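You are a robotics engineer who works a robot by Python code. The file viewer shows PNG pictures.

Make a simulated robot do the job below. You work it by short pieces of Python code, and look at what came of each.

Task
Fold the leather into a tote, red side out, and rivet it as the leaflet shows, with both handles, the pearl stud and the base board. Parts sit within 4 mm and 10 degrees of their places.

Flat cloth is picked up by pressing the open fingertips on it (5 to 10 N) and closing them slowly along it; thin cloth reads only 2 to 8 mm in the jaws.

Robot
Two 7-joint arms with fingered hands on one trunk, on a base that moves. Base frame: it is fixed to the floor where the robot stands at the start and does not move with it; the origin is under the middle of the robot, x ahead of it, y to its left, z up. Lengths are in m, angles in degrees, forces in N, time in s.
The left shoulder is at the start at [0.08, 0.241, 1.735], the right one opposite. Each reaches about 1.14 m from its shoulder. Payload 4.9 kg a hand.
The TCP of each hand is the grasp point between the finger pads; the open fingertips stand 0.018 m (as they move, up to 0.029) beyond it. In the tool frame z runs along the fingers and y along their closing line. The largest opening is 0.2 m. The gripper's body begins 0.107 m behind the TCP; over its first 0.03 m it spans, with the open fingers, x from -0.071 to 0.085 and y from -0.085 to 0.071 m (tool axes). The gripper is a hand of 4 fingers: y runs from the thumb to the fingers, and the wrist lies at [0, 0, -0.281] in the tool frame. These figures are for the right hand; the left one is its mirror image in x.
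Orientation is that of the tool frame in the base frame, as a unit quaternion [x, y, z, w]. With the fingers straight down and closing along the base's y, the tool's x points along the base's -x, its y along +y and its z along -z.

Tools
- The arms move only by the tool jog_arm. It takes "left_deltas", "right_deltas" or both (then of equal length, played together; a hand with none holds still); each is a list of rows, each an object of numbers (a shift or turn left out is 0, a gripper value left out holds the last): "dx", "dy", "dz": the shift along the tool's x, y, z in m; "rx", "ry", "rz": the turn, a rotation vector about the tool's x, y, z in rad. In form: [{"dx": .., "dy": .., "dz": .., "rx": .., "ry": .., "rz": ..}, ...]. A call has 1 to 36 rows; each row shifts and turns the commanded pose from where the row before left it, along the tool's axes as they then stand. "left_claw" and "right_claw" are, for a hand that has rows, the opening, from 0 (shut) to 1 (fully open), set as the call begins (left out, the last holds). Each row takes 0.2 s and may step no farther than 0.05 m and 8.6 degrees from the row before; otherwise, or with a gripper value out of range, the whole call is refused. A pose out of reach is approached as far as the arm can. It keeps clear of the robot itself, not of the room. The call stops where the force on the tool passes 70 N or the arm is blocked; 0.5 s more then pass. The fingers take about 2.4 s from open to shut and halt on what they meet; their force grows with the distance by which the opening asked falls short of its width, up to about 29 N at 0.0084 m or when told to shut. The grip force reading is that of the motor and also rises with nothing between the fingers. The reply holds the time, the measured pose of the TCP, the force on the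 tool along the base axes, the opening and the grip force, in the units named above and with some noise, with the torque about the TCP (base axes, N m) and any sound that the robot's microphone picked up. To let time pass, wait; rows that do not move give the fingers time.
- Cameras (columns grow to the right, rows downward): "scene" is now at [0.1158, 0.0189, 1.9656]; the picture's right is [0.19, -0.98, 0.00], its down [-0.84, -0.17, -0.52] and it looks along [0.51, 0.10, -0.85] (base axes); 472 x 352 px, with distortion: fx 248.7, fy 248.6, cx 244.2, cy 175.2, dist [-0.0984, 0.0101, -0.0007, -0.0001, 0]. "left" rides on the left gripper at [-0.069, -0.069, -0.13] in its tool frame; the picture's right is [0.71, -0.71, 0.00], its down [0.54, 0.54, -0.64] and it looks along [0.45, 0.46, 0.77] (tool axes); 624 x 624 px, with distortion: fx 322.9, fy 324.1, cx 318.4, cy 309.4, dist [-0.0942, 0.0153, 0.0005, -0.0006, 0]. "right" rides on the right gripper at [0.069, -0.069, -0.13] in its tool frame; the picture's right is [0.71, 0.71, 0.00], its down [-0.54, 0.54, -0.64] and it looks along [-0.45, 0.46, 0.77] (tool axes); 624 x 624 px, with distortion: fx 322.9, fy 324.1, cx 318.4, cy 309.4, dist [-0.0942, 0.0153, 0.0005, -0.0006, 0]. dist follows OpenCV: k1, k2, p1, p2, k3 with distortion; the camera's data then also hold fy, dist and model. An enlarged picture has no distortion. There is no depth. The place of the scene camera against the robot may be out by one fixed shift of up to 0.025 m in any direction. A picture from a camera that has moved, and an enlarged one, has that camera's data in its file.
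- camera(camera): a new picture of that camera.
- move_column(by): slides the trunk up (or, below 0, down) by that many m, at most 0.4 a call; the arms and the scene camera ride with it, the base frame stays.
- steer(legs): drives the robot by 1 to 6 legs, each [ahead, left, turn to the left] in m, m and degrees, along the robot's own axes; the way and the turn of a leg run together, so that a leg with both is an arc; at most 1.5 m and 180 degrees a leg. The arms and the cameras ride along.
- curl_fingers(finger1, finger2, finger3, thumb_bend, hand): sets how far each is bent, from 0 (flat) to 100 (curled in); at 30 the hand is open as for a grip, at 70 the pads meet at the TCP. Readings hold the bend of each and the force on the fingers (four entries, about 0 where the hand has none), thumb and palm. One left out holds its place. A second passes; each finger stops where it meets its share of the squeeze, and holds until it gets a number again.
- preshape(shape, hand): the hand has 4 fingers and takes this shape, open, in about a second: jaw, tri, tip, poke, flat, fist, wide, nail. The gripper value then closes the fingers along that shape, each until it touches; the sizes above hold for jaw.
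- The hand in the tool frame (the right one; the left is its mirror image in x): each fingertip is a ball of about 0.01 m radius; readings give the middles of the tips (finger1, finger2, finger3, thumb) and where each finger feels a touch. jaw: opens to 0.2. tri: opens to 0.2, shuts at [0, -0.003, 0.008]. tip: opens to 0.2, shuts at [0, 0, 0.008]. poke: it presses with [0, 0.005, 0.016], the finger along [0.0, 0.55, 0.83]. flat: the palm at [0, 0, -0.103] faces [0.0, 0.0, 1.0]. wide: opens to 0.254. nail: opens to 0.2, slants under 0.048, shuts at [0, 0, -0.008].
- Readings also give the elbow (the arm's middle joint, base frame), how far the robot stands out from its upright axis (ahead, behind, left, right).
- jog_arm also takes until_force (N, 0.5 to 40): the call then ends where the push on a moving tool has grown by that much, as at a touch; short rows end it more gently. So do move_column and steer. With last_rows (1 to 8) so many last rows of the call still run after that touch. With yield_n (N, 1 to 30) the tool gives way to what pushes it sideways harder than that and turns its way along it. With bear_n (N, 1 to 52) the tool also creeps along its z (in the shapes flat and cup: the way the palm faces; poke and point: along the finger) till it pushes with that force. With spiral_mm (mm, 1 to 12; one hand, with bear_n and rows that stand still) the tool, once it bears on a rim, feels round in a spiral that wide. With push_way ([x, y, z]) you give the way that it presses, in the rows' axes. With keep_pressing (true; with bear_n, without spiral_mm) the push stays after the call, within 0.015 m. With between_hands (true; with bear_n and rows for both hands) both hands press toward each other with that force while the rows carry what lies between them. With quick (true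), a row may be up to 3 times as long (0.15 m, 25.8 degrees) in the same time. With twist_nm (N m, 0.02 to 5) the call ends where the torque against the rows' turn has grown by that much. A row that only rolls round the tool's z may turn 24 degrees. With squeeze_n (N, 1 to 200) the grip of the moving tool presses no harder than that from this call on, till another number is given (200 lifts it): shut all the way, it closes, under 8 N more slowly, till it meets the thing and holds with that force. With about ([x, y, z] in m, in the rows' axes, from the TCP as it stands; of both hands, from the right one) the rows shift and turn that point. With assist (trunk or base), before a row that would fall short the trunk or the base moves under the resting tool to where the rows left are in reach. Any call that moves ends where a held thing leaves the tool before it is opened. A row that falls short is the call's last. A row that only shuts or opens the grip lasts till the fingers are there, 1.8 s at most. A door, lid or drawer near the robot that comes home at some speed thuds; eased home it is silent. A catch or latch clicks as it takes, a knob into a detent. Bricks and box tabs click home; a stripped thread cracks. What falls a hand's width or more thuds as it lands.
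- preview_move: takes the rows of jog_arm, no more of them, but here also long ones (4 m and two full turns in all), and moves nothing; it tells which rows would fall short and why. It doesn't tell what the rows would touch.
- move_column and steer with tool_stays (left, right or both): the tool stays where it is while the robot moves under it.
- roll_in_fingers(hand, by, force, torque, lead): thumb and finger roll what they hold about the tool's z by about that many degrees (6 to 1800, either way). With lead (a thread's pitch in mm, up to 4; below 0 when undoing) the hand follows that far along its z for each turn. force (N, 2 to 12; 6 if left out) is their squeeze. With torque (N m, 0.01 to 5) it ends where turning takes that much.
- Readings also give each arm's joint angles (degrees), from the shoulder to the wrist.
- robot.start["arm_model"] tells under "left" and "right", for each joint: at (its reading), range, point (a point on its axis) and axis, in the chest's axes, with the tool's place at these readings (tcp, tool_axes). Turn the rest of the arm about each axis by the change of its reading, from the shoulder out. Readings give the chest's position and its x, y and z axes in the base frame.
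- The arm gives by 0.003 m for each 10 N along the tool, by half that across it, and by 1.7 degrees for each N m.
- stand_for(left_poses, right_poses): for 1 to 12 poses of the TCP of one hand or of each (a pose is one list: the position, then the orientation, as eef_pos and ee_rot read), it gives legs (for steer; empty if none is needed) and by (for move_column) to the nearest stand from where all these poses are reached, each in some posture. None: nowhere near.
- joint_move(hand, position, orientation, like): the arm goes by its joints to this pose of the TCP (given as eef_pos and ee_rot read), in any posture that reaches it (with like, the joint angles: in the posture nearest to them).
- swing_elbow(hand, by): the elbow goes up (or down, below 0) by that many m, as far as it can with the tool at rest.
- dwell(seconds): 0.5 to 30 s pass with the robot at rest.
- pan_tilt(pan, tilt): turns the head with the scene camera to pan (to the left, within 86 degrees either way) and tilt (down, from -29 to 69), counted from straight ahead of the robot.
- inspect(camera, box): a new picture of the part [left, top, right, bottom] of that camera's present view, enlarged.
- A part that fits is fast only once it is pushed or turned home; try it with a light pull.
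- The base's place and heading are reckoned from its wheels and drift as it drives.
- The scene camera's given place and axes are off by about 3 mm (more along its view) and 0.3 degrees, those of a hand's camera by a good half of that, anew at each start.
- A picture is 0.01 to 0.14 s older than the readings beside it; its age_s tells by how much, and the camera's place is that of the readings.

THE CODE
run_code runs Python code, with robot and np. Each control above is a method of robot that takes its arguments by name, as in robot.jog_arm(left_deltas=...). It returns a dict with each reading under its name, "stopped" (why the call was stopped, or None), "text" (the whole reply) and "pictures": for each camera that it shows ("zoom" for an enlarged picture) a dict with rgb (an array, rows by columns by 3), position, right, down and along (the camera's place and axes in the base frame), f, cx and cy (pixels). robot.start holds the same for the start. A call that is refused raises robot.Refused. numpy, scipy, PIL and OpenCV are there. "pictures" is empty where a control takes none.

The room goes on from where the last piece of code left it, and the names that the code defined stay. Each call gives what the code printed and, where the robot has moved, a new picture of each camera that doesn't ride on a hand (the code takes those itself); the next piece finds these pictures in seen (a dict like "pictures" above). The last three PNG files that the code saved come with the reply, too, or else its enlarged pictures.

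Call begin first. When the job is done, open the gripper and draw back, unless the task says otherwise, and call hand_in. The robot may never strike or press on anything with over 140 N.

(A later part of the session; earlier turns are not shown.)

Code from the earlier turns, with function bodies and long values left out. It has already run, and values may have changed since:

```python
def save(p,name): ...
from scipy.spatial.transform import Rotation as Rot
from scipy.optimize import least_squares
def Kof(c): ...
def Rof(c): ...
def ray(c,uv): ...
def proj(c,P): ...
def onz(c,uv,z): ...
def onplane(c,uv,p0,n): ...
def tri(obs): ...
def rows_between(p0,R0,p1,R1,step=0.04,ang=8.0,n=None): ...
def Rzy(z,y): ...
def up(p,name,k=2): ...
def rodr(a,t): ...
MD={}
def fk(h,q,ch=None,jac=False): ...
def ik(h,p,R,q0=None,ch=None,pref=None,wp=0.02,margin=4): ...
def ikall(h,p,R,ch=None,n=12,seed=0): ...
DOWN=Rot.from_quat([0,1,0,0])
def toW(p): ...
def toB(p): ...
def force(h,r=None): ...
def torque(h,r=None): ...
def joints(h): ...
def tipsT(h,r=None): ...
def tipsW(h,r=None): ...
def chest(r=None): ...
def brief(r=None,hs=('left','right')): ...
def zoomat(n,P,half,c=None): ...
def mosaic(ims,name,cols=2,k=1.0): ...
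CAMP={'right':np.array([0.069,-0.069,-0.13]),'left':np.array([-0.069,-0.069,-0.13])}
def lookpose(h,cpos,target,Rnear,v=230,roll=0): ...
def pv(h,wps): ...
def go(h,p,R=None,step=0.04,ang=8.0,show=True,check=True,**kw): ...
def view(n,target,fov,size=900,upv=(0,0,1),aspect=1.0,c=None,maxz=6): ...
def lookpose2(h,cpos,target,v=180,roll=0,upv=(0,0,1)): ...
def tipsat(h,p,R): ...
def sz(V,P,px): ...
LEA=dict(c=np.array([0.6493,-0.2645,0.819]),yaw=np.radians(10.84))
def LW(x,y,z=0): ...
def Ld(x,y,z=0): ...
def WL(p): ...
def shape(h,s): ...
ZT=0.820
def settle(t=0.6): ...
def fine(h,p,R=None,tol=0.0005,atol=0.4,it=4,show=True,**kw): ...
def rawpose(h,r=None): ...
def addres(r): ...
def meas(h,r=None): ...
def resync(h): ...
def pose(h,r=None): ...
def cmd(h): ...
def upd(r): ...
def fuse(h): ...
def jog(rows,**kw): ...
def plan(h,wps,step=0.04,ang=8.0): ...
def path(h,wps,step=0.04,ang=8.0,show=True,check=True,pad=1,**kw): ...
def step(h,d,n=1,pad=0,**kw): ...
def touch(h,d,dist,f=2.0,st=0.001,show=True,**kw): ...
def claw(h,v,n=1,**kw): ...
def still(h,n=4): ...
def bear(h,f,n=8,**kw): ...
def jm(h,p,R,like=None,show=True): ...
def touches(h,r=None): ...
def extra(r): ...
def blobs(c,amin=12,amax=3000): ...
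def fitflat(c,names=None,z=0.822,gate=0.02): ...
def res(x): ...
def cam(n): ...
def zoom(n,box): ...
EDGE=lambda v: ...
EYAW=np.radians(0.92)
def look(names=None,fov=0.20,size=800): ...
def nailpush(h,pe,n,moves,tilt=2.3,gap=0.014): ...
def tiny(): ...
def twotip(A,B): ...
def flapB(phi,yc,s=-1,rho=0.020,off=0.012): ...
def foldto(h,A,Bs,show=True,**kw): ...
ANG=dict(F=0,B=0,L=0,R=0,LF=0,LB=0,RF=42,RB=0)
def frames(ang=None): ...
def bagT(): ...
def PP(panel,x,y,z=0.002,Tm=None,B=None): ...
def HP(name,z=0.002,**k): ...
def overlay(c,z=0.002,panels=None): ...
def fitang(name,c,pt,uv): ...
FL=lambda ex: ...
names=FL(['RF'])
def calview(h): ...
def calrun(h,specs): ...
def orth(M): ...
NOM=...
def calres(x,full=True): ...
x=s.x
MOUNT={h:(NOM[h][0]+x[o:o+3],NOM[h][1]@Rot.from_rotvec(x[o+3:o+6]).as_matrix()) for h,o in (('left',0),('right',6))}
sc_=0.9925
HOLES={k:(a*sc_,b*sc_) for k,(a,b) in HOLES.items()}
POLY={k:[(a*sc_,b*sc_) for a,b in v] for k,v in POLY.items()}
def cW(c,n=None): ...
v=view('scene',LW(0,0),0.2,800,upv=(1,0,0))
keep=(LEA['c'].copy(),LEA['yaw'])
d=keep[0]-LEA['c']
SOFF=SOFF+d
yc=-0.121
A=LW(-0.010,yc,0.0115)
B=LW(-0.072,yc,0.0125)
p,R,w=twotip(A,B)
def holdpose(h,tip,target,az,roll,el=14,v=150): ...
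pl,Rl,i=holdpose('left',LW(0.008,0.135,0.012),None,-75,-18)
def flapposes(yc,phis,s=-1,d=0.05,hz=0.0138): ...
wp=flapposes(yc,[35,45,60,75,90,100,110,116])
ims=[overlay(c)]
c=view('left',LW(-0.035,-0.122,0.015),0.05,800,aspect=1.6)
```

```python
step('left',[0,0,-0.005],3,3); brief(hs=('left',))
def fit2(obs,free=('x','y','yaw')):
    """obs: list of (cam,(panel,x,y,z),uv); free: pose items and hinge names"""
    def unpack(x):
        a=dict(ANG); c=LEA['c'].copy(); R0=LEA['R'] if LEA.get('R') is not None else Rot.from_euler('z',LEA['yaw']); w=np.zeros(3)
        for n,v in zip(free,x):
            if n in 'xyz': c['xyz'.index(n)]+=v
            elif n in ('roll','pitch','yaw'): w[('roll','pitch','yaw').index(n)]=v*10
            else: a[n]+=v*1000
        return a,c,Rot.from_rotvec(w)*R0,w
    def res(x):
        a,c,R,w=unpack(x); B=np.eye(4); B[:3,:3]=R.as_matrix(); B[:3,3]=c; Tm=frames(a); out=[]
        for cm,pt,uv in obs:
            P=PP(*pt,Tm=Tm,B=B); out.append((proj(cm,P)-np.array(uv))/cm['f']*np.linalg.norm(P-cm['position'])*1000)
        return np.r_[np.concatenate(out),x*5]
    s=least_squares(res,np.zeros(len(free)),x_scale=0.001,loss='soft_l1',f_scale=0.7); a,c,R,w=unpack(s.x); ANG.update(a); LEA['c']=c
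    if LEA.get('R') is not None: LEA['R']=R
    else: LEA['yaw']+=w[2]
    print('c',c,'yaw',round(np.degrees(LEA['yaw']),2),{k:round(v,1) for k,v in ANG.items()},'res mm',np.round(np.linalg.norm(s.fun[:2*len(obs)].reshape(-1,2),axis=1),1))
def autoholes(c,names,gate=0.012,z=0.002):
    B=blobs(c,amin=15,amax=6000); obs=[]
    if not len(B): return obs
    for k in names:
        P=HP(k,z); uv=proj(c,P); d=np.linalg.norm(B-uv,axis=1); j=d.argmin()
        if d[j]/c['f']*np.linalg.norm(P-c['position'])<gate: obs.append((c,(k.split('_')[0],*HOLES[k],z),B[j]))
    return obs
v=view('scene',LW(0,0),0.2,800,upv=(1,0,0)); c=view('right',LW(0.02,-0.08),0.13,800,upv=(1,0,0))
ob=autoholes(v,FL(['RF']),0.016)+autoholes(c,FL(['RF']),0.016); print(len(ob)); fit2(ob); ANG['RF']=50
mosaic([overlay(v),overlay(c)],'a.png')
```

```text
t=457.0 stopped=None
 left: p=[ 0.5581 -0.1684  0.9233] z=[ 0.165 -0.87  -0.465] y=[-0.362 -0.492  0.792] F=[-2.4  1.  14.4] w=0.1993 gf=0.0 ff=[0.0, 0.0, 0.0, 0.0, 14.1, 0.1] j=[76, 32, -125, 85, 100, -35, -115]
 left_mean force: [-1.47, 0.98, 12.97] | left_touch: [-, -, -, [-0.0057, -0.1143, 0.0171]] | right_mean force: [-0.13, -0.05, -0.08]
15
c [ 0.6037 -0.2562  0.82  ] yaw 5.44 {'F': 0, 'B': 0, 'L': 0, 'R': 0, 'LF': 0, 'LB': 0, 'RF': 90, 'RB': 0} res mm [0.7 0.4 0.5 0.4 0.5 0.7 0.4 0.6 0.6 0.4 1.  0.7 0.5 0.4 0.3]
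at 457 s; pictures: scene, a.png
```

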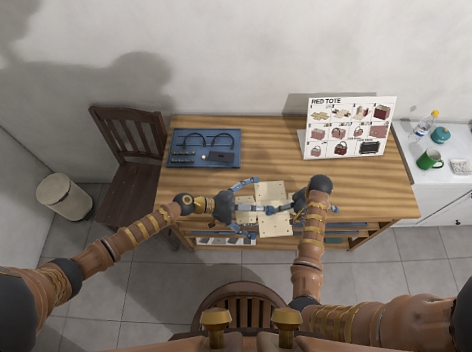

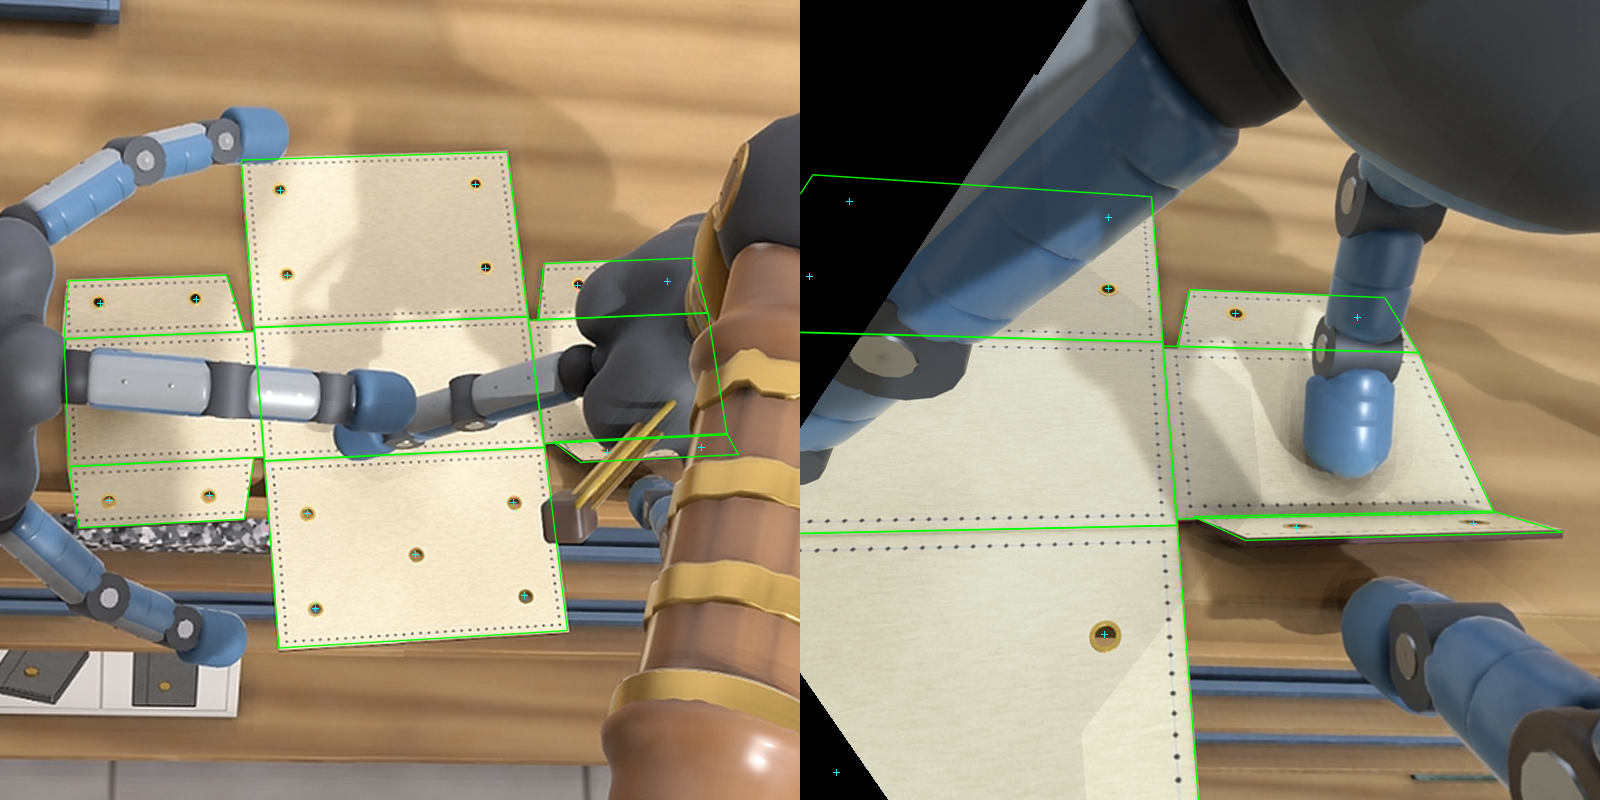

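```python
def flapview(s=-1,yc=-0.122,h='left'):
    return view(h,LW(s*0.030,yc,0.015),0.05,800,aspect=1.6)
path('right',flapposes(yc,[50,60,75,90,100,110,120]),step=0.004,ang=3,pad=2,until_force=5); print([WL(t) for t in tipsW('right')[[1,3]]])
ANG['RF']=120; c1=flapview(); ims=[overlay(c1)]
path('right',flapposes(yc,[100,85,70,55]),step=0.004,ang=3,pad=2)
ANG['RF']=90; c2=flapview(); ims.append(overlay(c2)); mosaic(ims,'a.png')
```

```text
t=460.5 stopped=None
 right: p=[ 0.6068 -0.3774  0.8462] z=[-0.208 -0.021 -0.978] y=[ 0.974  0.091 -0.209] F=[-1.8 -1.1 -0.5] w=0.0279 gf=0.0 ff=[0.0, 0.1, 0.1, 0.0, 1.1, 0.0] j=[53, 18, -72, 76, 19, -94, 11]
 left_mean force: [-1.95, -2.01, 18.34] | left_touch: [-, -, -, [-0.0058, -0.1181, 0.0168]] | right_mean force: [-0.94, -0.32, -0.21] | right_touch: [-, -, -, [0.0004, -0.0161, 0.0096]]
[array([ 0.0135, -0.1211,  0.0134]), array([-0.0346, -0.1207,  0.023 ])]
t=462.7 stopped=None
 right: p=[ 0.5843 -0.3795  0.8407] z=[ 0.066  0.007 -0.998] y=[0.993 0.097 0.066] F=[-0.6 -0.1  0.2] w=0.0305 gf=0.0 ff=[0.0, 0.0, 0.0, 0.0, 0.1, 0.0] j=[81, -14, -65, 91, -11, -82, -21]
 left_mean force: [-2.06, -2.13, 17.37] | left_touch: [-, -, -, [-0.0059, -0.1172, 0.0161]] | right_mean force: [0.19, -0.2, 0.43]
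at 463 s; pictures: scene, a.png
```

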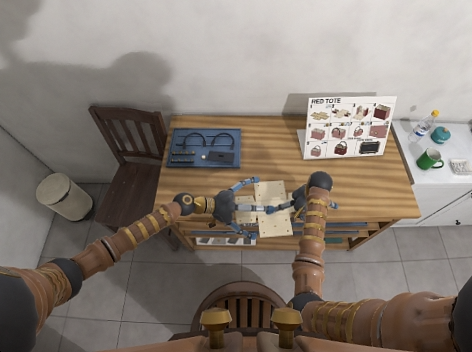

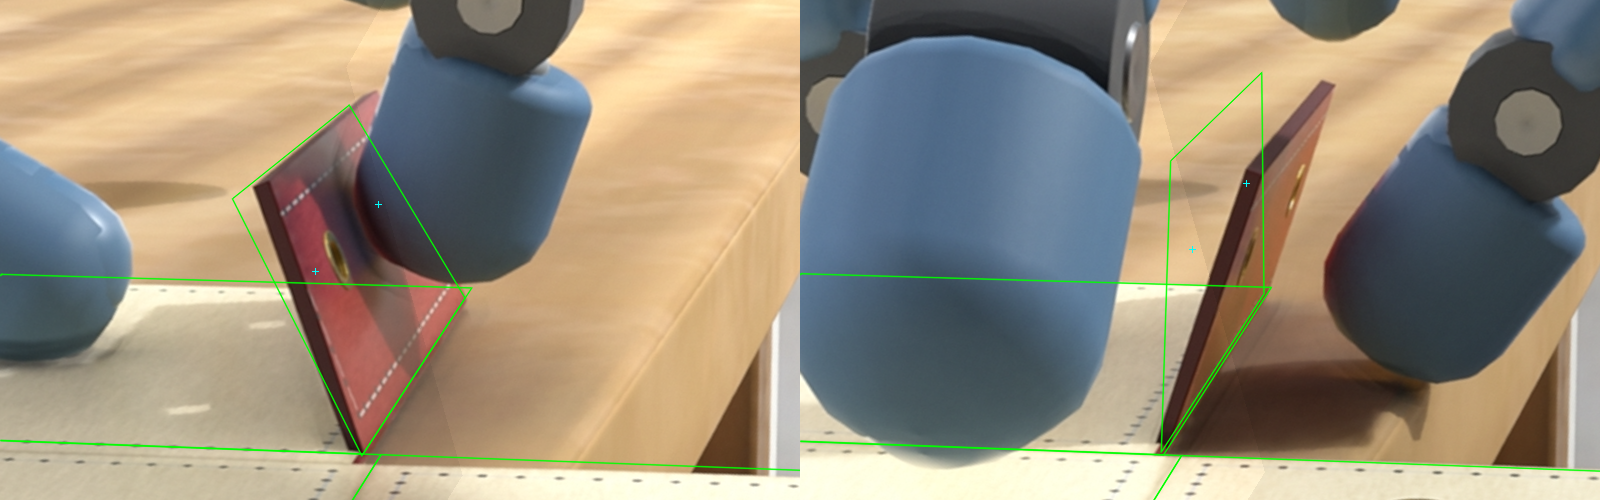

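```python
fitang('RF',c2,('RF',-.0652,-.0818,0.002),(446,170)); fitang('RF',c1,('RF',-.0652,-.0818,0.002),(254,186))
path('right',flapposes(yc,[75,90,100,110,120,130,138,145]),step=0.004,ang=3,pad=2,until_force=5); print([WL(t) for t in tipsW('right')[[1,3]]])
ANG['RF']=140; c1=flapview(); ims=[overlay(c1)]
path('right',flapposes(yc,[130,115,100,85,70]),step=0.004,ang=3,pad=2)
ANG['RF']=90; c2=flapview(); ims.append(overlay(c2)); mosaic(ims,'a.png')
```

```text
RF 74.5 [-0.   0.1]
RF 114.7 [0.2 0.4]
t=464.0 stopped=stopped in row 4 (right hand): the force on the tool changed by as much as was asked; the commanded pose now lies on the row's line, as far along as the tool got
 right: p=[ 0.5891 -0.3786  0.842 ] z=[-0.037 -0.014 -0.999] y=[ 0.995  0.091 -0.038] F=[0.  0.1 1.8] w=0.0305 gf=0.0 ff=[0.0, 1.2, 0.0, 0.0, 0.0, 0.1] j=[87, 0, -86, 87, -1, -89, -5]
 left_touch: [-, -, -, [-0.0064, -0.1228, 0.0138]] | right_touch: [-, [0.0061, 0.0228, 0.0187], -, -] | stopped in row 4 (right hand): the force on the tool changed by as much as was asked; the commanded pose now lies on the row's line, as far along as the tool got
[array([-0.0017, -0.1209,  0.0136]), array([-0.0519, -0.1209,  0.0149])]
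t=467.7 stopped=None
 right: p=[ 0.5887 -0.3798  0.8427] z=[-0.038 -0.001 -0.999] y=[ 0.995  0.093 -0.038] F=[-0.7  0.4  0.1] w=0.0311 gf=0.1 ff=[0.0, 0.0, 0.0, 0.0, 0.0, 0.0] j=[87, 10, -97, 88, 10, -88, 5]
 left_mean force: [-0.16, -0.12, 0.73] | left_touch: [-, -, -, [-0.0064, -0.1184, 0.0164]] | right_mean force: [0.44, 0.03, 0.0]
at 468 s; pictures: scene, a.png
```

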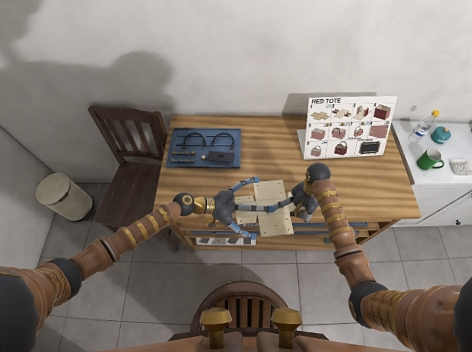

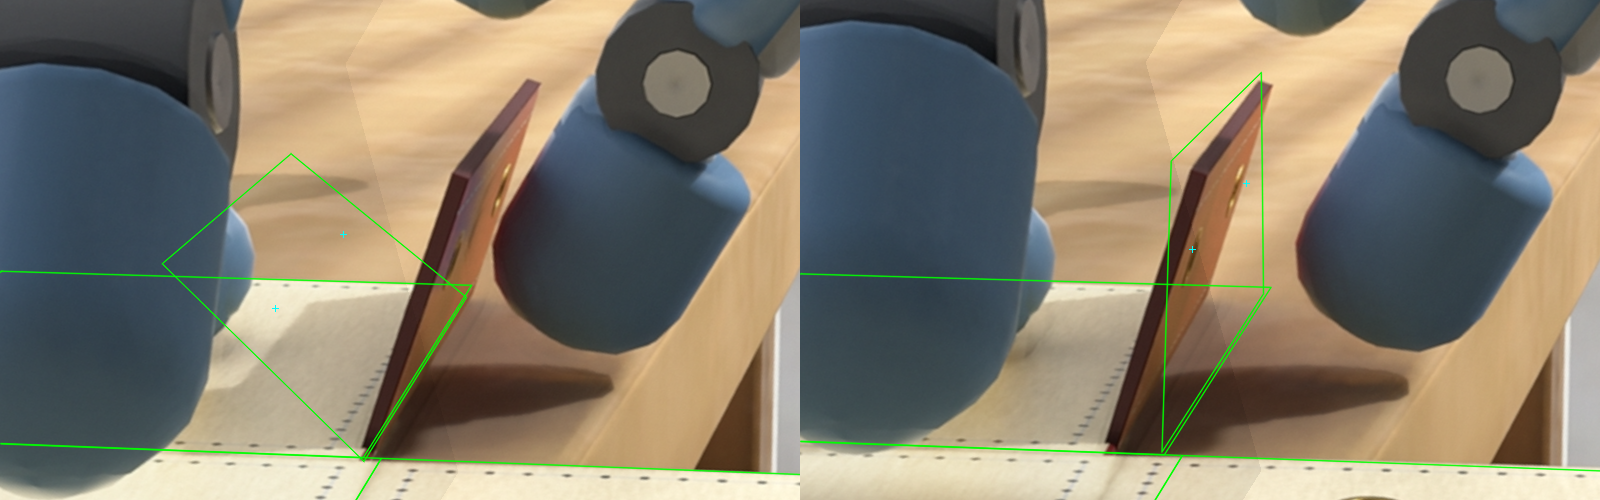

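```python
GOOD={'right':[0,10,15,85,0,-90,0],'left':[0,10,-15,85,0,-90,0]}
def tidy(h,p=None,R=None,j1=None):
    p0,R0=cmd(h); p=p0 if p is None else np.array(p,float); R=R or R0
    sols=ikall(h,p,R,n=14); sg=1 if h=='right' else -1
    def cost(q): 
        m=MD[h]['rng']; mg=np.minimum(q-m[:,0],m[:,1]-q)
        return abs(q[2]-sg*20)/40+np.sum(np.exp(-mg/15))*3+abs(q[4])/150+abs(q[6]-joints(h)[6])/400
    sols=[ik(h,p,R,q,pref=np.r_[q[:2],sg*20,q[3:]],wp=0.01)[0] for q in sols]
    q=min(sols,key=cost); return jm(h,p,R,q)
step('right',[-0.004,0,0.004]); step('right',[0,0,0.08],2)
tidy('right',cmd('right')[0]+[0.02,-0.05,0.02])
step('left',[0,0,-0.007],4,3); brief(hs=('left',))
v=view('scene',LW(0,0),0.2,800,upv=(1,0,0)); ob=autoholes(v,FL(['RF']),0.016); print(len(ob)); fit2(ob)
wp=flapposes(yc,[55,75,90,100,110,120,130,138,145],hz=0.0155)
path('right',[(wp[0][0]+[0,0,0.05],wp[0][1]),wp[0]],show=False)
r=path('right',wp[1:],step=0.004,ang=3,pad=2); print([WL(t) for t in tipsW('right')[[1,3]]])
ANG['RF']=140; c1=flapview(); ims=[overlay(c1)]
path('right',flapposes(yc,[130,115,100,85,70],hz=0.0155),step=0.004,ang=3,pad=2)
ANG['RF']=90; c2=flapview(); ims.append(overlay(c2)); mosaic(ims,'a.png')
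```

```text
t=475.3 stopped=None
 right: p=[ 0.6039 -0.4307  0.9461] z=[-0.041  0.002 -0.999] y=[ 0.995  0.09  -0.041] F=[ 0.5  1.5 -0.4] w=0.0311 gf=0.1 ff=[0.0, 0.0, 0.1, 0.0, 0.0, 0.0] j=[6, 2, 2, 99, 0, -104, -12]
 left_touch: [-, -, -, [-0.0067, -0.1184, 0.0162]]
t=477.8 stopped=None
 left: p=[ 0.5578 -0.1691  0.9217] z=[ 0.176 -0.862 -0.476] y=[-0.372 -0.505  0.778] F=[-2.5  1.4 15.5] w=0.1995 gf=0.0 ff=[0.0, 0.0, 0.0, 0.1, 15.3, 0.1] j=[76, 32, -126, 86, 99, -33, -114]
 left_mean force: [-1.94, 1.16, 13.33] | left_touch: [-, -, -, [-0.0055, -0.1152, 0.0175]] | right_mean force: [0.2, 0.09, -0.06]
14
c [ 0.6073 -0.2565  0.82  ] yaw 7.1 {'F': 0, 'B': 0, 'L': 0, 'R': 0, 'LF': 0, 'LB': 0, 'RF': 90, 'RB': 0} res mm [0.7 0.4 0.5 0.6 0.3 0.2 0.6 0.  0.4 0.4 0.6 0.2 0.8 0.6]
t=482.3 stopped=None
 right: p=[ 0.6234 -0.3765  0.8464] z=[-0.134 -0.017 -0.991] y=[ 0.984  0.12  -0.135] F=[-1.3  0.2 -0.5] w=0.0298 gf=0.0 ff=[0.1, 0.0, 0.0, 0.1, 1.4, 0.0] j=[2, 8, -2, 78, -1, -93, -6]
 left_mean force: [-2.66, -3.53, 19.35] | left_touch: [-, -, -, [-0.0055, -0.1172, 0.0157]] | right_mean force: [-1.07, -0.67, 0.6] | right_touch: [-, -, -, [0.0004, -0.0184, 0.0141]]
[array([ 0.0245, -0.1214,  0.0156]), array([-0.0253, -0.1214,  0.0218])]
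t=485.0 stopped=None
 right: p=[ 0.595  -0.3807  0.8436] z=[-0.004 -0.002 -1.   ] y=[ 0.992  0.124 -0.004] F=[-0.1  0.6 -0.9] w=0.0308 gf=0.0 ff=[0.1, 0.0, 0.0, 0.0, 0.0, 0.0] j=[2, 0, -1, 88, 0, -87, -7]
 left_mean force: [-2.47, -3.19, 19.51] | left_touch: [-, -, -, [-0.0062, -0.1171, 0.0156]] | right_mean force: [0.65, 0.35, -0.15]
at 485 s; pictures: scene, a.png
```

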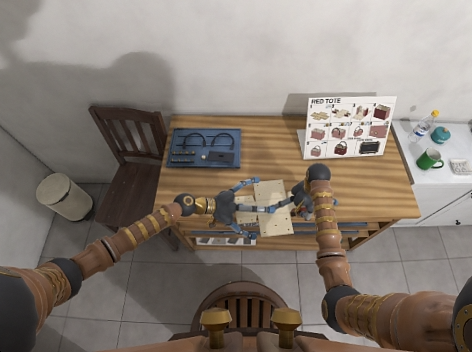

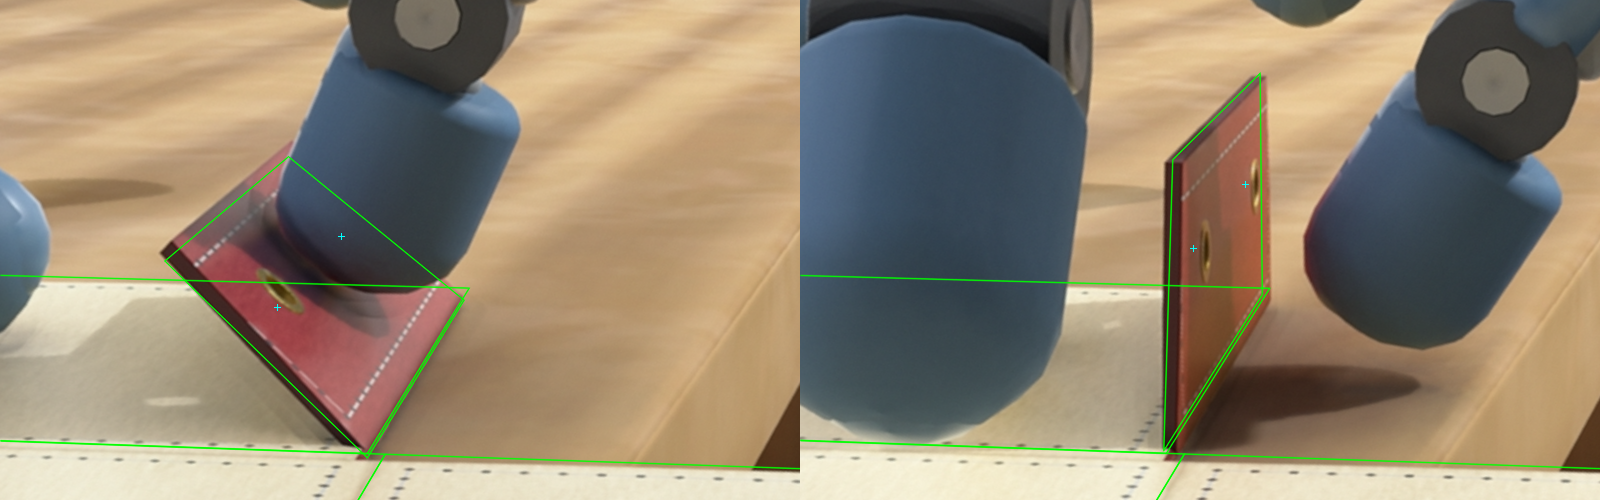

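```python
ANG['RF']=91.5
step('right',[-0.004,0,0.004]); step('right',[0,0,0.08],2)
step('left',[0,0,0.06],3); go('left',cmd('left')[0]+[0,0.10,0.08],show=False)
go('right',cmd('right')[0]+[0,-0.08,0.10],show=False)
shape('right','jaw'); shape('left','tip'); claw('left',0.034/0.2,3)
tidy('left',LW(-0.06,0.16,0.16),Rzy([0.3,0,-1],Ld(1,0)))
v=view('scene',LW(0,0),0.2,800,upv=(1,0,0)); ob=autoholes(v,FL(['RF']),0.016); print(len(ob)); fit2(ob)
pr,Rr,i=holdpose('right',LW(0.010,-0.135,0.012),None,75+np.degrees(LEA['yaw']),18); print(i,[WL(t) for t in tipsat('right',pr,Rr)],WL(pr+Rr.apply(CAMP['right'])))
tidy('right',pr+[0,0,0.07],Rr)
save({'rgb':overlay(v)},'a.png')
```

```text
[resync left [-0.  -0.7  5.9] ]
t=503.6 stopped=None
 left: p=[ 0.5284 -0.1051  0.9792] z=[ 0.287 -0.001 -0.958] y=[0.95  0.131 0.284] F=[-0.1  1.   0.2] w=0.0346 gf=0.0 ff=[0.1, 0.1, 0.1, 0.0, 0.0, 0.1] j=[-11, -11, -20, 115, -12, -90, 35]
9
c [ 0.6076 -0.2566  0.82  ] yaw 7.19 {'F': 0, 'B': 0, 'L': 0, 'R': 0, 'LF': 0, 'LB': 0, 'RF': 91.5, 'RB': 0} res mm [0.5 0.4 0.2 0.4 0.3 0.7 0.1 0.7 0.3]
3 [array([-0.1293, -0.0859,  0.0595]), array([-0.0648, -0.0295,  0.1887]), array([ 0.0749, -0.0795,  0.1431]), array([ 0.01 , -0.135,  0.012])] [-0.0894 -0.2389  0.0822]
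t=508.7 stopped=None
 right: p=[ 0.5896 -0.3502  0.9943] z=[ 0.046  0.89  -0.454] y=[-0.399  0.433  0.808] F=[-0.3  0.2  0.4] w=0.1992 gf=0.0 ff=[0.0, 0.0, 0.0, 0.0, 0.0, 0.1] j=[17, 4, 12, 83, 59, -110, -130]
at 509 s; pictures: scene, a.png
```

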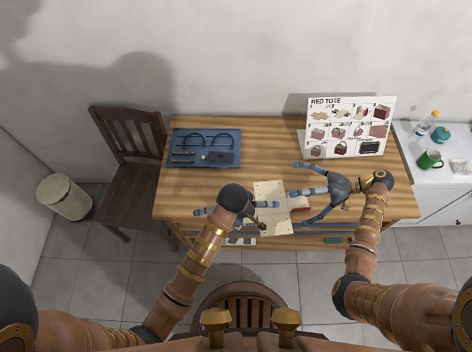

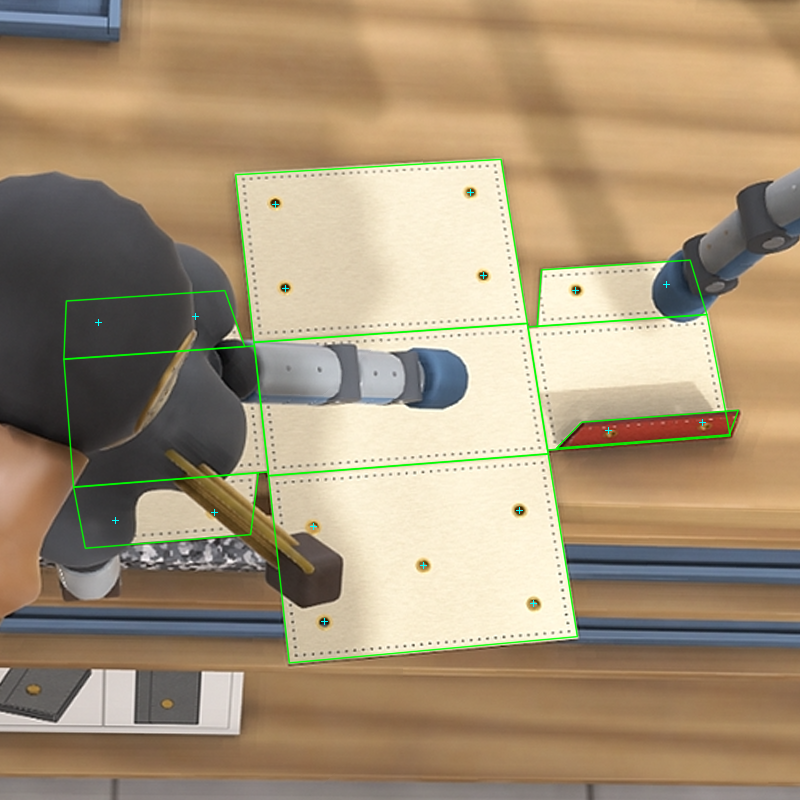

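```python
def presshold(h,p,R,F=16):
    go(h,p+[0,0,0.006],R,show=False); touch(h,[0,0,-1],0.016,3.0,show=False)
    for i in range(6):
        step(h,[0,0,-0.002],1,3)
        if force(h)[2]>F-2.5: break
    brief(hs=(h,))
yc=0.121
A=LW(-0.012,yc,0.0155); B=LW(-0.054,yc,-0.019); p,R,w=twotip(A,B); print(w)
p1=p+Ld(-0.035,0,0.003)
path('left',[(p1+[0,0,0.10],R),(p1,R)],show=False)
presshold('right',pr,Rr)
D=0.054
go('left',p,R,step=0.01)
path('left',flapposes(yc,[-8,5,20,35,50,65,80,95,105,115],d=D,hz=0.015),step=0.004,ang=3,pad=2)
ANG['LF']=110; c1=flapview(-1,yc,'right')
path('left',flapposes(yc,[100,80,55],d=D,hz=0.015),step=0.004,ang=3,pad=2,show=False)
c2=flapview(-1,yc,'right')
path('left',flapposes(yc,[80,100,115],d=D,hz=0.015),step=0.004,ang=3,pad=2,show=False)
settle(30); c3=flapview(-1,yc,'right')
path('left',flapposes(yc,[100,80,55],d=D,hz=0.015),step=0.004,ang=3,pad=2,show=False)
c4=flapview(-1,yc,'right')
ims=[overlay(c1),None,overlay(c3),None]; ANG['LF']=72; ims[1]=overlay(c2); ims[3]=overlay(c4); mosaic(ims,'a.png',k=0.8)
```

```text
0.034353012795980326
t=517.3 stopped=None
 right: p=[ 0.59   -0.3502  0.9233] z=[ 0.056  0.881 -0.47 ] y=[-0.415  0.449  0.791] F=[-3.8 -0.3 14.2] w=0.1997 gf=0.2 ff=[0.0, 0.0, 0.0, 0.1, 14.6, 0.1] j=[18, 6, 12, 70, 55, -104, -140]
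 left_mean force: [0.1, -0.25, -0.03] | right_mean force: [-2.43, -1.54, 13.42] | right_touch: [-, -, -, [0.006, -0.1149, 0.0164]]
t=518.5 stopped=None
 left: p=[ 0.5546 -0.1418  0.8249] z=[ 0.629  0.08  -0.773] y=[0.768 0.094 0.634] F=[-0.2 -1.3  0.2] w=0.0345 gf=0.1 ff=[0.0, 0.0, 0.0, 0.1, 0.0, 0.0] j=[-15, -11, -27, 85, -42, -53, 65]
 right_touch: [-, -, -, [0.0059, -0.1161, 0.0169]]
t=523.8 stopped=None
 left: p=[ 0.5833 -0.1364  0.847 ] z=[-0.166 -0.023 -0.986] y=[ 0.978  0.121 -0.167] F=[-1.  -0.4  0.5] w=0.0327 gf=0.2 ff=[0.0, 0.0, 0.0, 0.0, 0.8, 0.0] j=[-10, 13, -21, 72, 10, -92, 36]
 left_mean force: [-1.05, -0.78, -0.4] | left_touch: [-, -, -, [0.0007, -0.018, 0.0089]] | right_mean force: [-6.62, 0.71, 19.55] | right_touch: [-, -, -, [0.0062, -0.1179, 0.0158]]
at 560 s; pictures: scene, a.png
```

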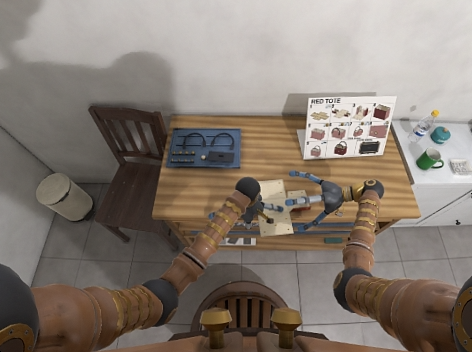

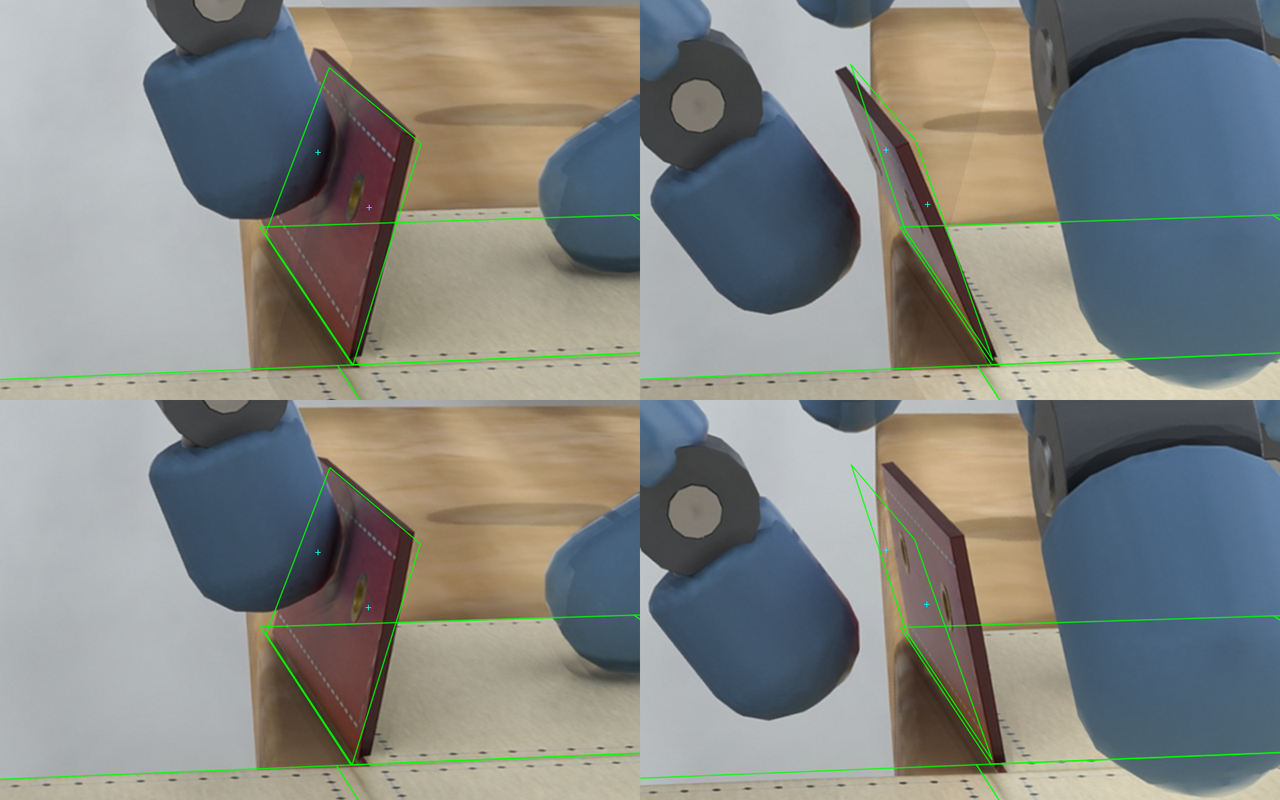

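```python
def edgeang(c,top,bot,yt,yb):
    a=WL(onplane(c,top,LW(0,yt),Ld(0,1))); b=WL(onplane(c,bot,LW(0,yb),Ld(0,1))); d=a-b
    return round(np.degrees(np.arctan2(d[2],-d[0])),1),np.round(np.linalg.norm(d[[0,2]])*1000,1)
print(edgeang(c1,(520,173),(452,445),.0818,.0748),edgeang(c2,(336,177),(447,447),.0818,.0748),edgeang(c3,(519,172),(463,445),.0818,.0748),edgeang(c4,(405,170),(456,452),.0818,.0748))
ims=[]
for T_ in (2,3):
    path('left',flapposes(yc,[80,100,115],d=D,hz=0.015),step=0.004,ang=3,pad=2,show=False)
    for i in range(T_): settle(30)
    path('left',flapposes(yc,[100,80,55],d=D,hz=0.015),step=0.004,ang=3,pad=2,show=False)
    ims.append(flapview(-1,yc,'right'))
settle(30); ims.append(flapview(-1,yc,'right')); cs=ims
mosaic(ims,'a.png',cols=2)
```

```text
(np.float64(106.9), np.float64(30.4)) (np.float64(69.0), np.float64(31.5)) (np.float64(104.3), np.float64(30.2)) (np.float64(81.4), np.float64(30.9))
at 748 s; pictures: scene, a.png
```

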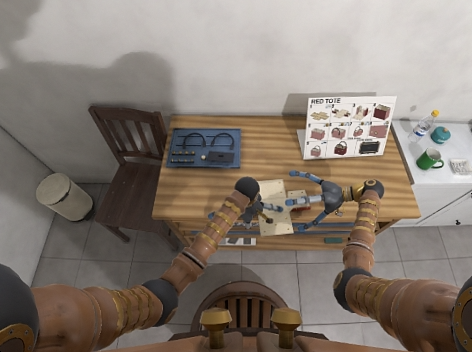

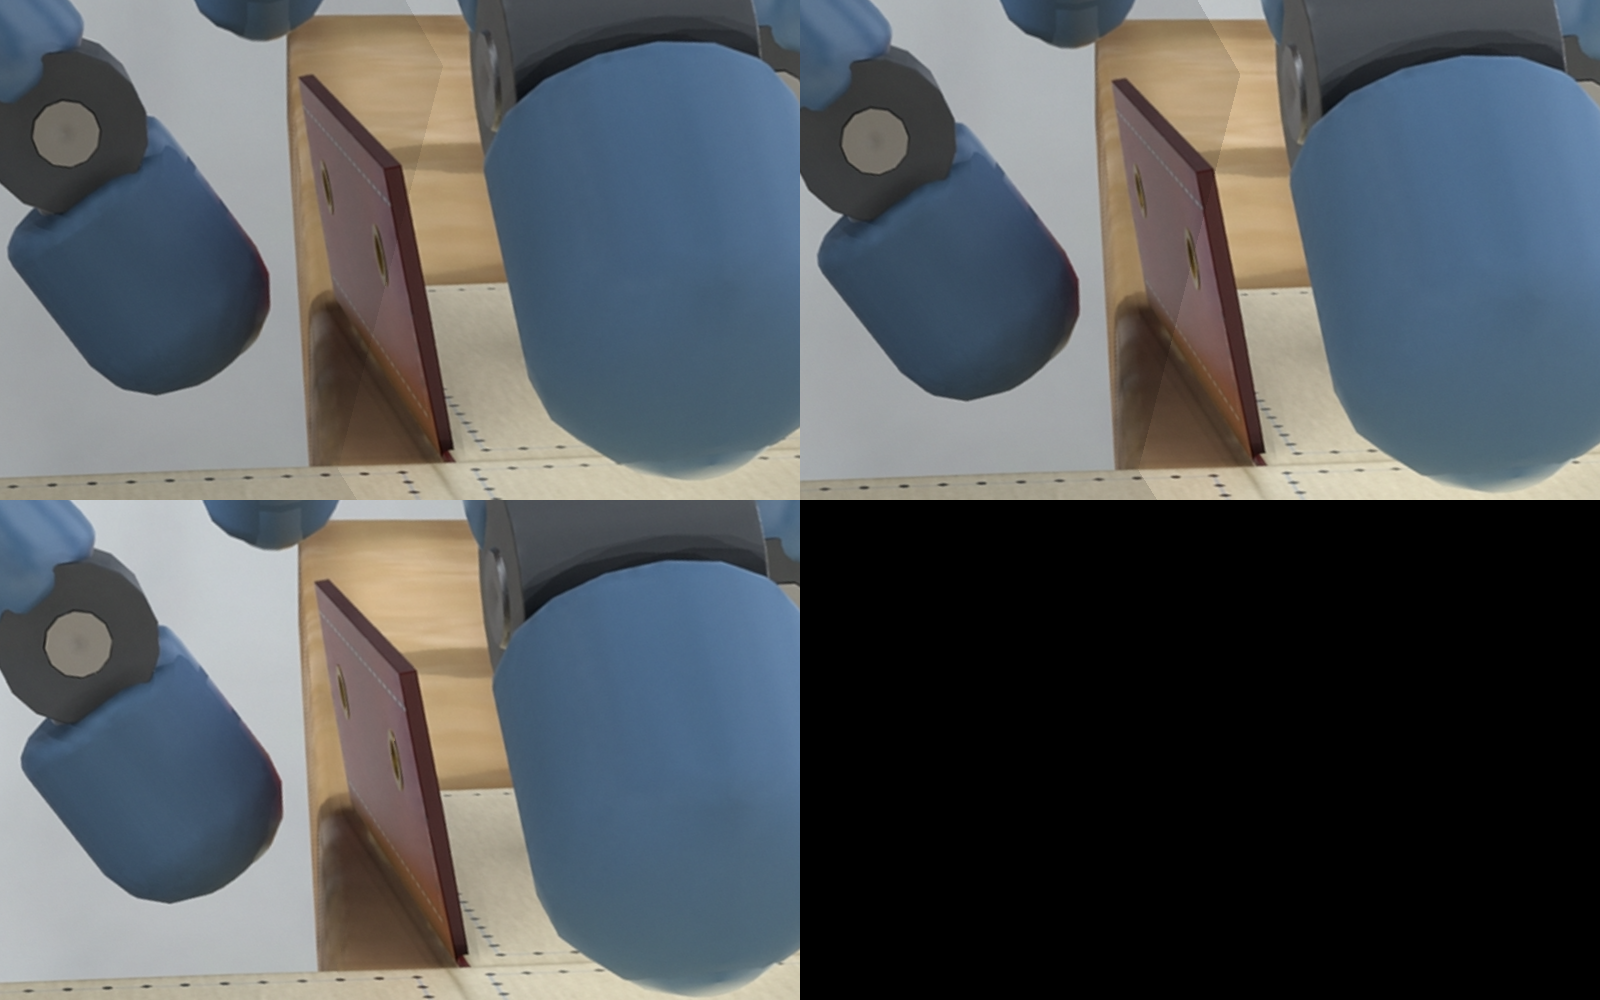

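```python
path('left',flapposes(yc,[80,100,115,122],d=D,hz=0.015),step=0.004,ang=3,pad=2,show=False)
settle(25); c1=flapview(-1,yc,'right')
path('left',flapposes(yc,[100,80,65],d=D,hz=0.015),step=0.004,ang=3,pad=2,show=False)
c2=flapview(-1,yc,'right')
step('left',[0,0,0.08],2); go('left',[0.60,0.12,1.02],Rzy([0,0,-1],[1,0,0]),show=False)
step('right',[0,0,0.07],3); resync('right'); go('right',cmd('right')[0]+[0,-0.12,0.04],show=False)
ANG['LF']=86
v=view('scene',LW(0,0),0.2,800,upv=(1,0,0)); ob=autoholes(v,FL(['RF','LF']),0.016); print(len(ob)); fit2(ob)
mosaic([c1,c2,overlay(v)],'a.png',cols=3,k=0.7)
```

```text
12
c [ 0.6105 -0.2571  0.82  ] yaw 6.82 {'F': 0, 'B': 0, 'L': 0, 'R': 0, 'LF': 86, 'LB': 0, 'RF': 91.5, 'RB': 0} res mm [0.8 0.6 0.5 0.4 0.2 0.6 0.1 0.5 0.4 0.3 0.9 0.7]
at 785 s; pictures: scene, a.png
```

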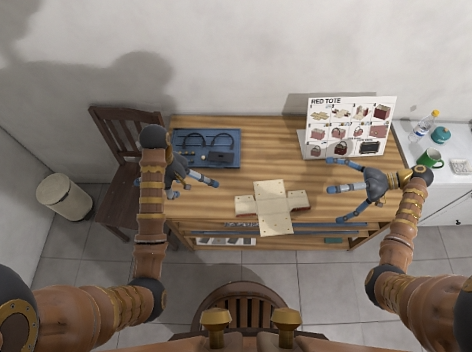

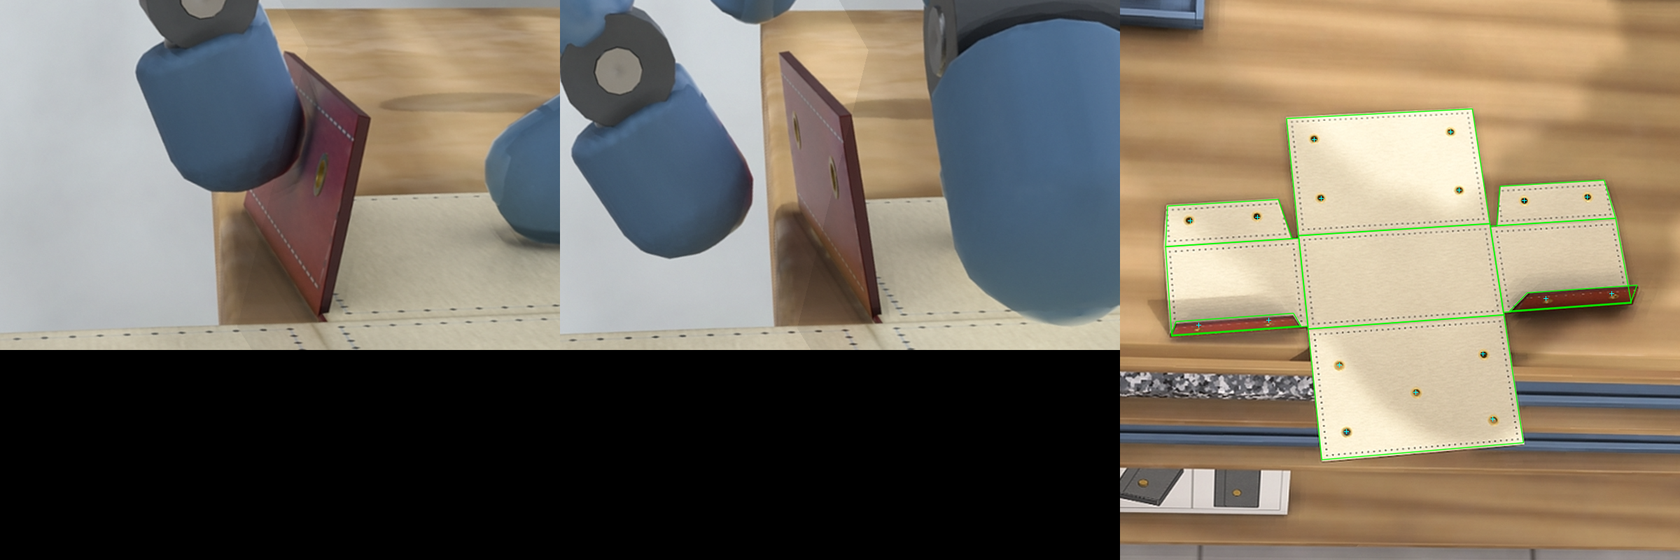

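```python
ANG['LF']=85
def LWp(c,yaw,x,y,z=0): return np.array(c)+Rot.from_euler('z',yaw).apply([x,y,z])
def spinpose(c,yaw,skew):
    R=Rot.from_euler('z',yaw+np.radians(skew))*DOWN
    return LWp(c,yaw,-0.0342,0,0.0222),R
c0=LEA['c'].copy(); y0=LEA['yaw']
p,R=spinpose(c0,y0,10)
tidy('right',p+[0,0,0.12],R)
print([WL(t) for t in tipsat('right',p,R)])
go('right',p,R,step=0.015)
wps=[spinpose(c0,y0-np.radians(a),5.0) for a in np.arange(0,61,6)]
path('right',wps,step=0.005,ang=3)
LEA['yaw']=y0-np.radians(58)
v=view('scene',LW(0,0),0.2,800,upv=(1,0,0)); ob=autoholes(v,FL(['RF','LF']),0.02); print(len(ob)); fit2(ob); save({'rgb':overlay(v)},'a.png')
```

```text
t=790.1 stopped=None
 right: p=[ 0.5766 -0.2606  0.9639] z=[-0.     0.003 -1.   ] y=[-0.288  0.958  0.003] F=[ 0.1 -0.  -0.7] w=0.1996 gf=0.0 ff=[0.1, 0.1, 0.0, 0.0, 0.0, 0.0] j=[4, -1, -18, 105, 0, -104, -92]
[array([-0.1424, -0.0189,  0.0141]), array([-0.0527,  0.1075,  0.0134]), array([0.075 , 0.0192, 0.0144]), array([-0.0148, -0.1082,  0.0151])]
t=792.9 stopped=None
 right: p=[ 0.5774 -0.2617  0.8419] z=[ 0.    -0.003 -1.   ] y=[-0.29   0.957 -0.003] F=[ 0.3  0.7 -0.3] w=0.1996 gf=0.0 ff=[0.0, 0.0, 0.1, 0.0, 0.0, 0.0] j=[4, -1, -18, 88, -1, -87, -92]
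t=797.5 stopped=None
 right: p=[ 0.5897 -0.23    0.8419] z=[ 0.002 -0.003 -1.   ] y=[ 0.745  0.667 -0.001] F=[-0.3  0.1  0.4] w=0.1996 gf=0.1 ff=[0.0, 0.3, 0.0, 0.1, 0.3, 0.0] j=[1, 2, -19, 85, 0, -87, -22]
 right_touch: [-, -, -, [0.0094, -0.1089, 0.0104]]
5
c [ 0.6094 -0.2585  0.82  ] yaw -52.9 {'F': 0, 'B': 0, 'L': 0, 'R': 0, 'LF': 85, 'LB': 0, 'RF': 91.5, 'RB': 0} res mm [0.3 0.3 0.1 0.3 0.5]
at 798 s; pictures: scene, a.png
```

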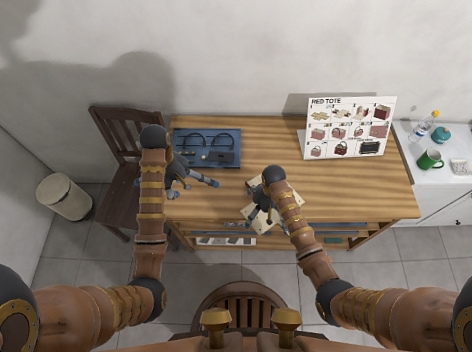

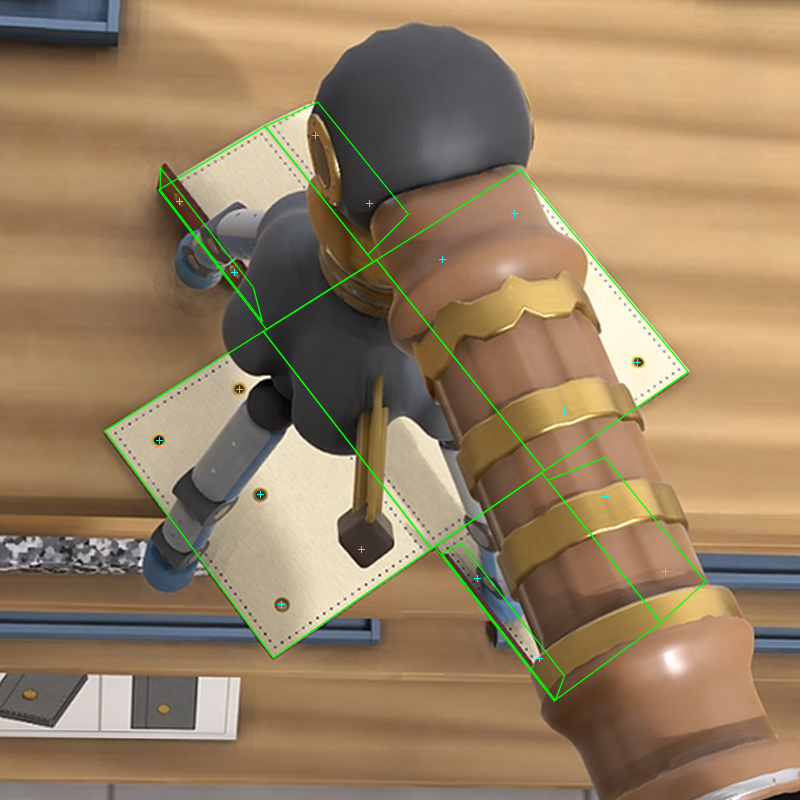

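```python
ytarget=EYAW-np.pi
wps=[spinpose(c0,a,5.0) for a in np.linspace(y0-np.radians(66),ytarget,21)]
path('right',wps,step=0.005,ang=3)
p,R=spinpose(c0,ytarget,9.0); go('right',p,R,show=False); step('right',[0,0,0.06],2)
LEA['yaw']=ytarget
c=view('right',LW(0,0),0.17,800,upv=(1,0,0))
v=view('scene',LW(0,0),0.2,800,upv=(1,0,0)); ob=autoholes(v,FL(['RF','LF']),0.02)+autoholes(c,FL(['RF','LF']),0.02); print(len(ob)); fit2(ob); mosaic([overlay(v),overlay(c)],'a.png',k=0.7)
```

```text
t=806.9 stopped=None
 right: p=[ 0.6455 -0.2567  0.8424] z=[-0.001  0.005 -1.   ] y=[ 0.1   -0.995 -0.005] F=[0.9 0.1 0.4] w=0.1996 gf=0.0 ff=[0.0, 0.4, 0.1, 0.1, 0.0, 0.0] j=[-5, 8, -9, 78, 2, -85, 99]
4
c [ 0.6069 -0.2484  0.82  ] yaw -178.69 {'F': 0, 'B': 0, 'L': 0, 'R': 0, 'LF': 85, 'LB': 0, 'RF': 91.5, 'RB': 0} res mm [ 2.2 26.5  0.8  9.9]
at 809 s; pictures: scene, a.png
```

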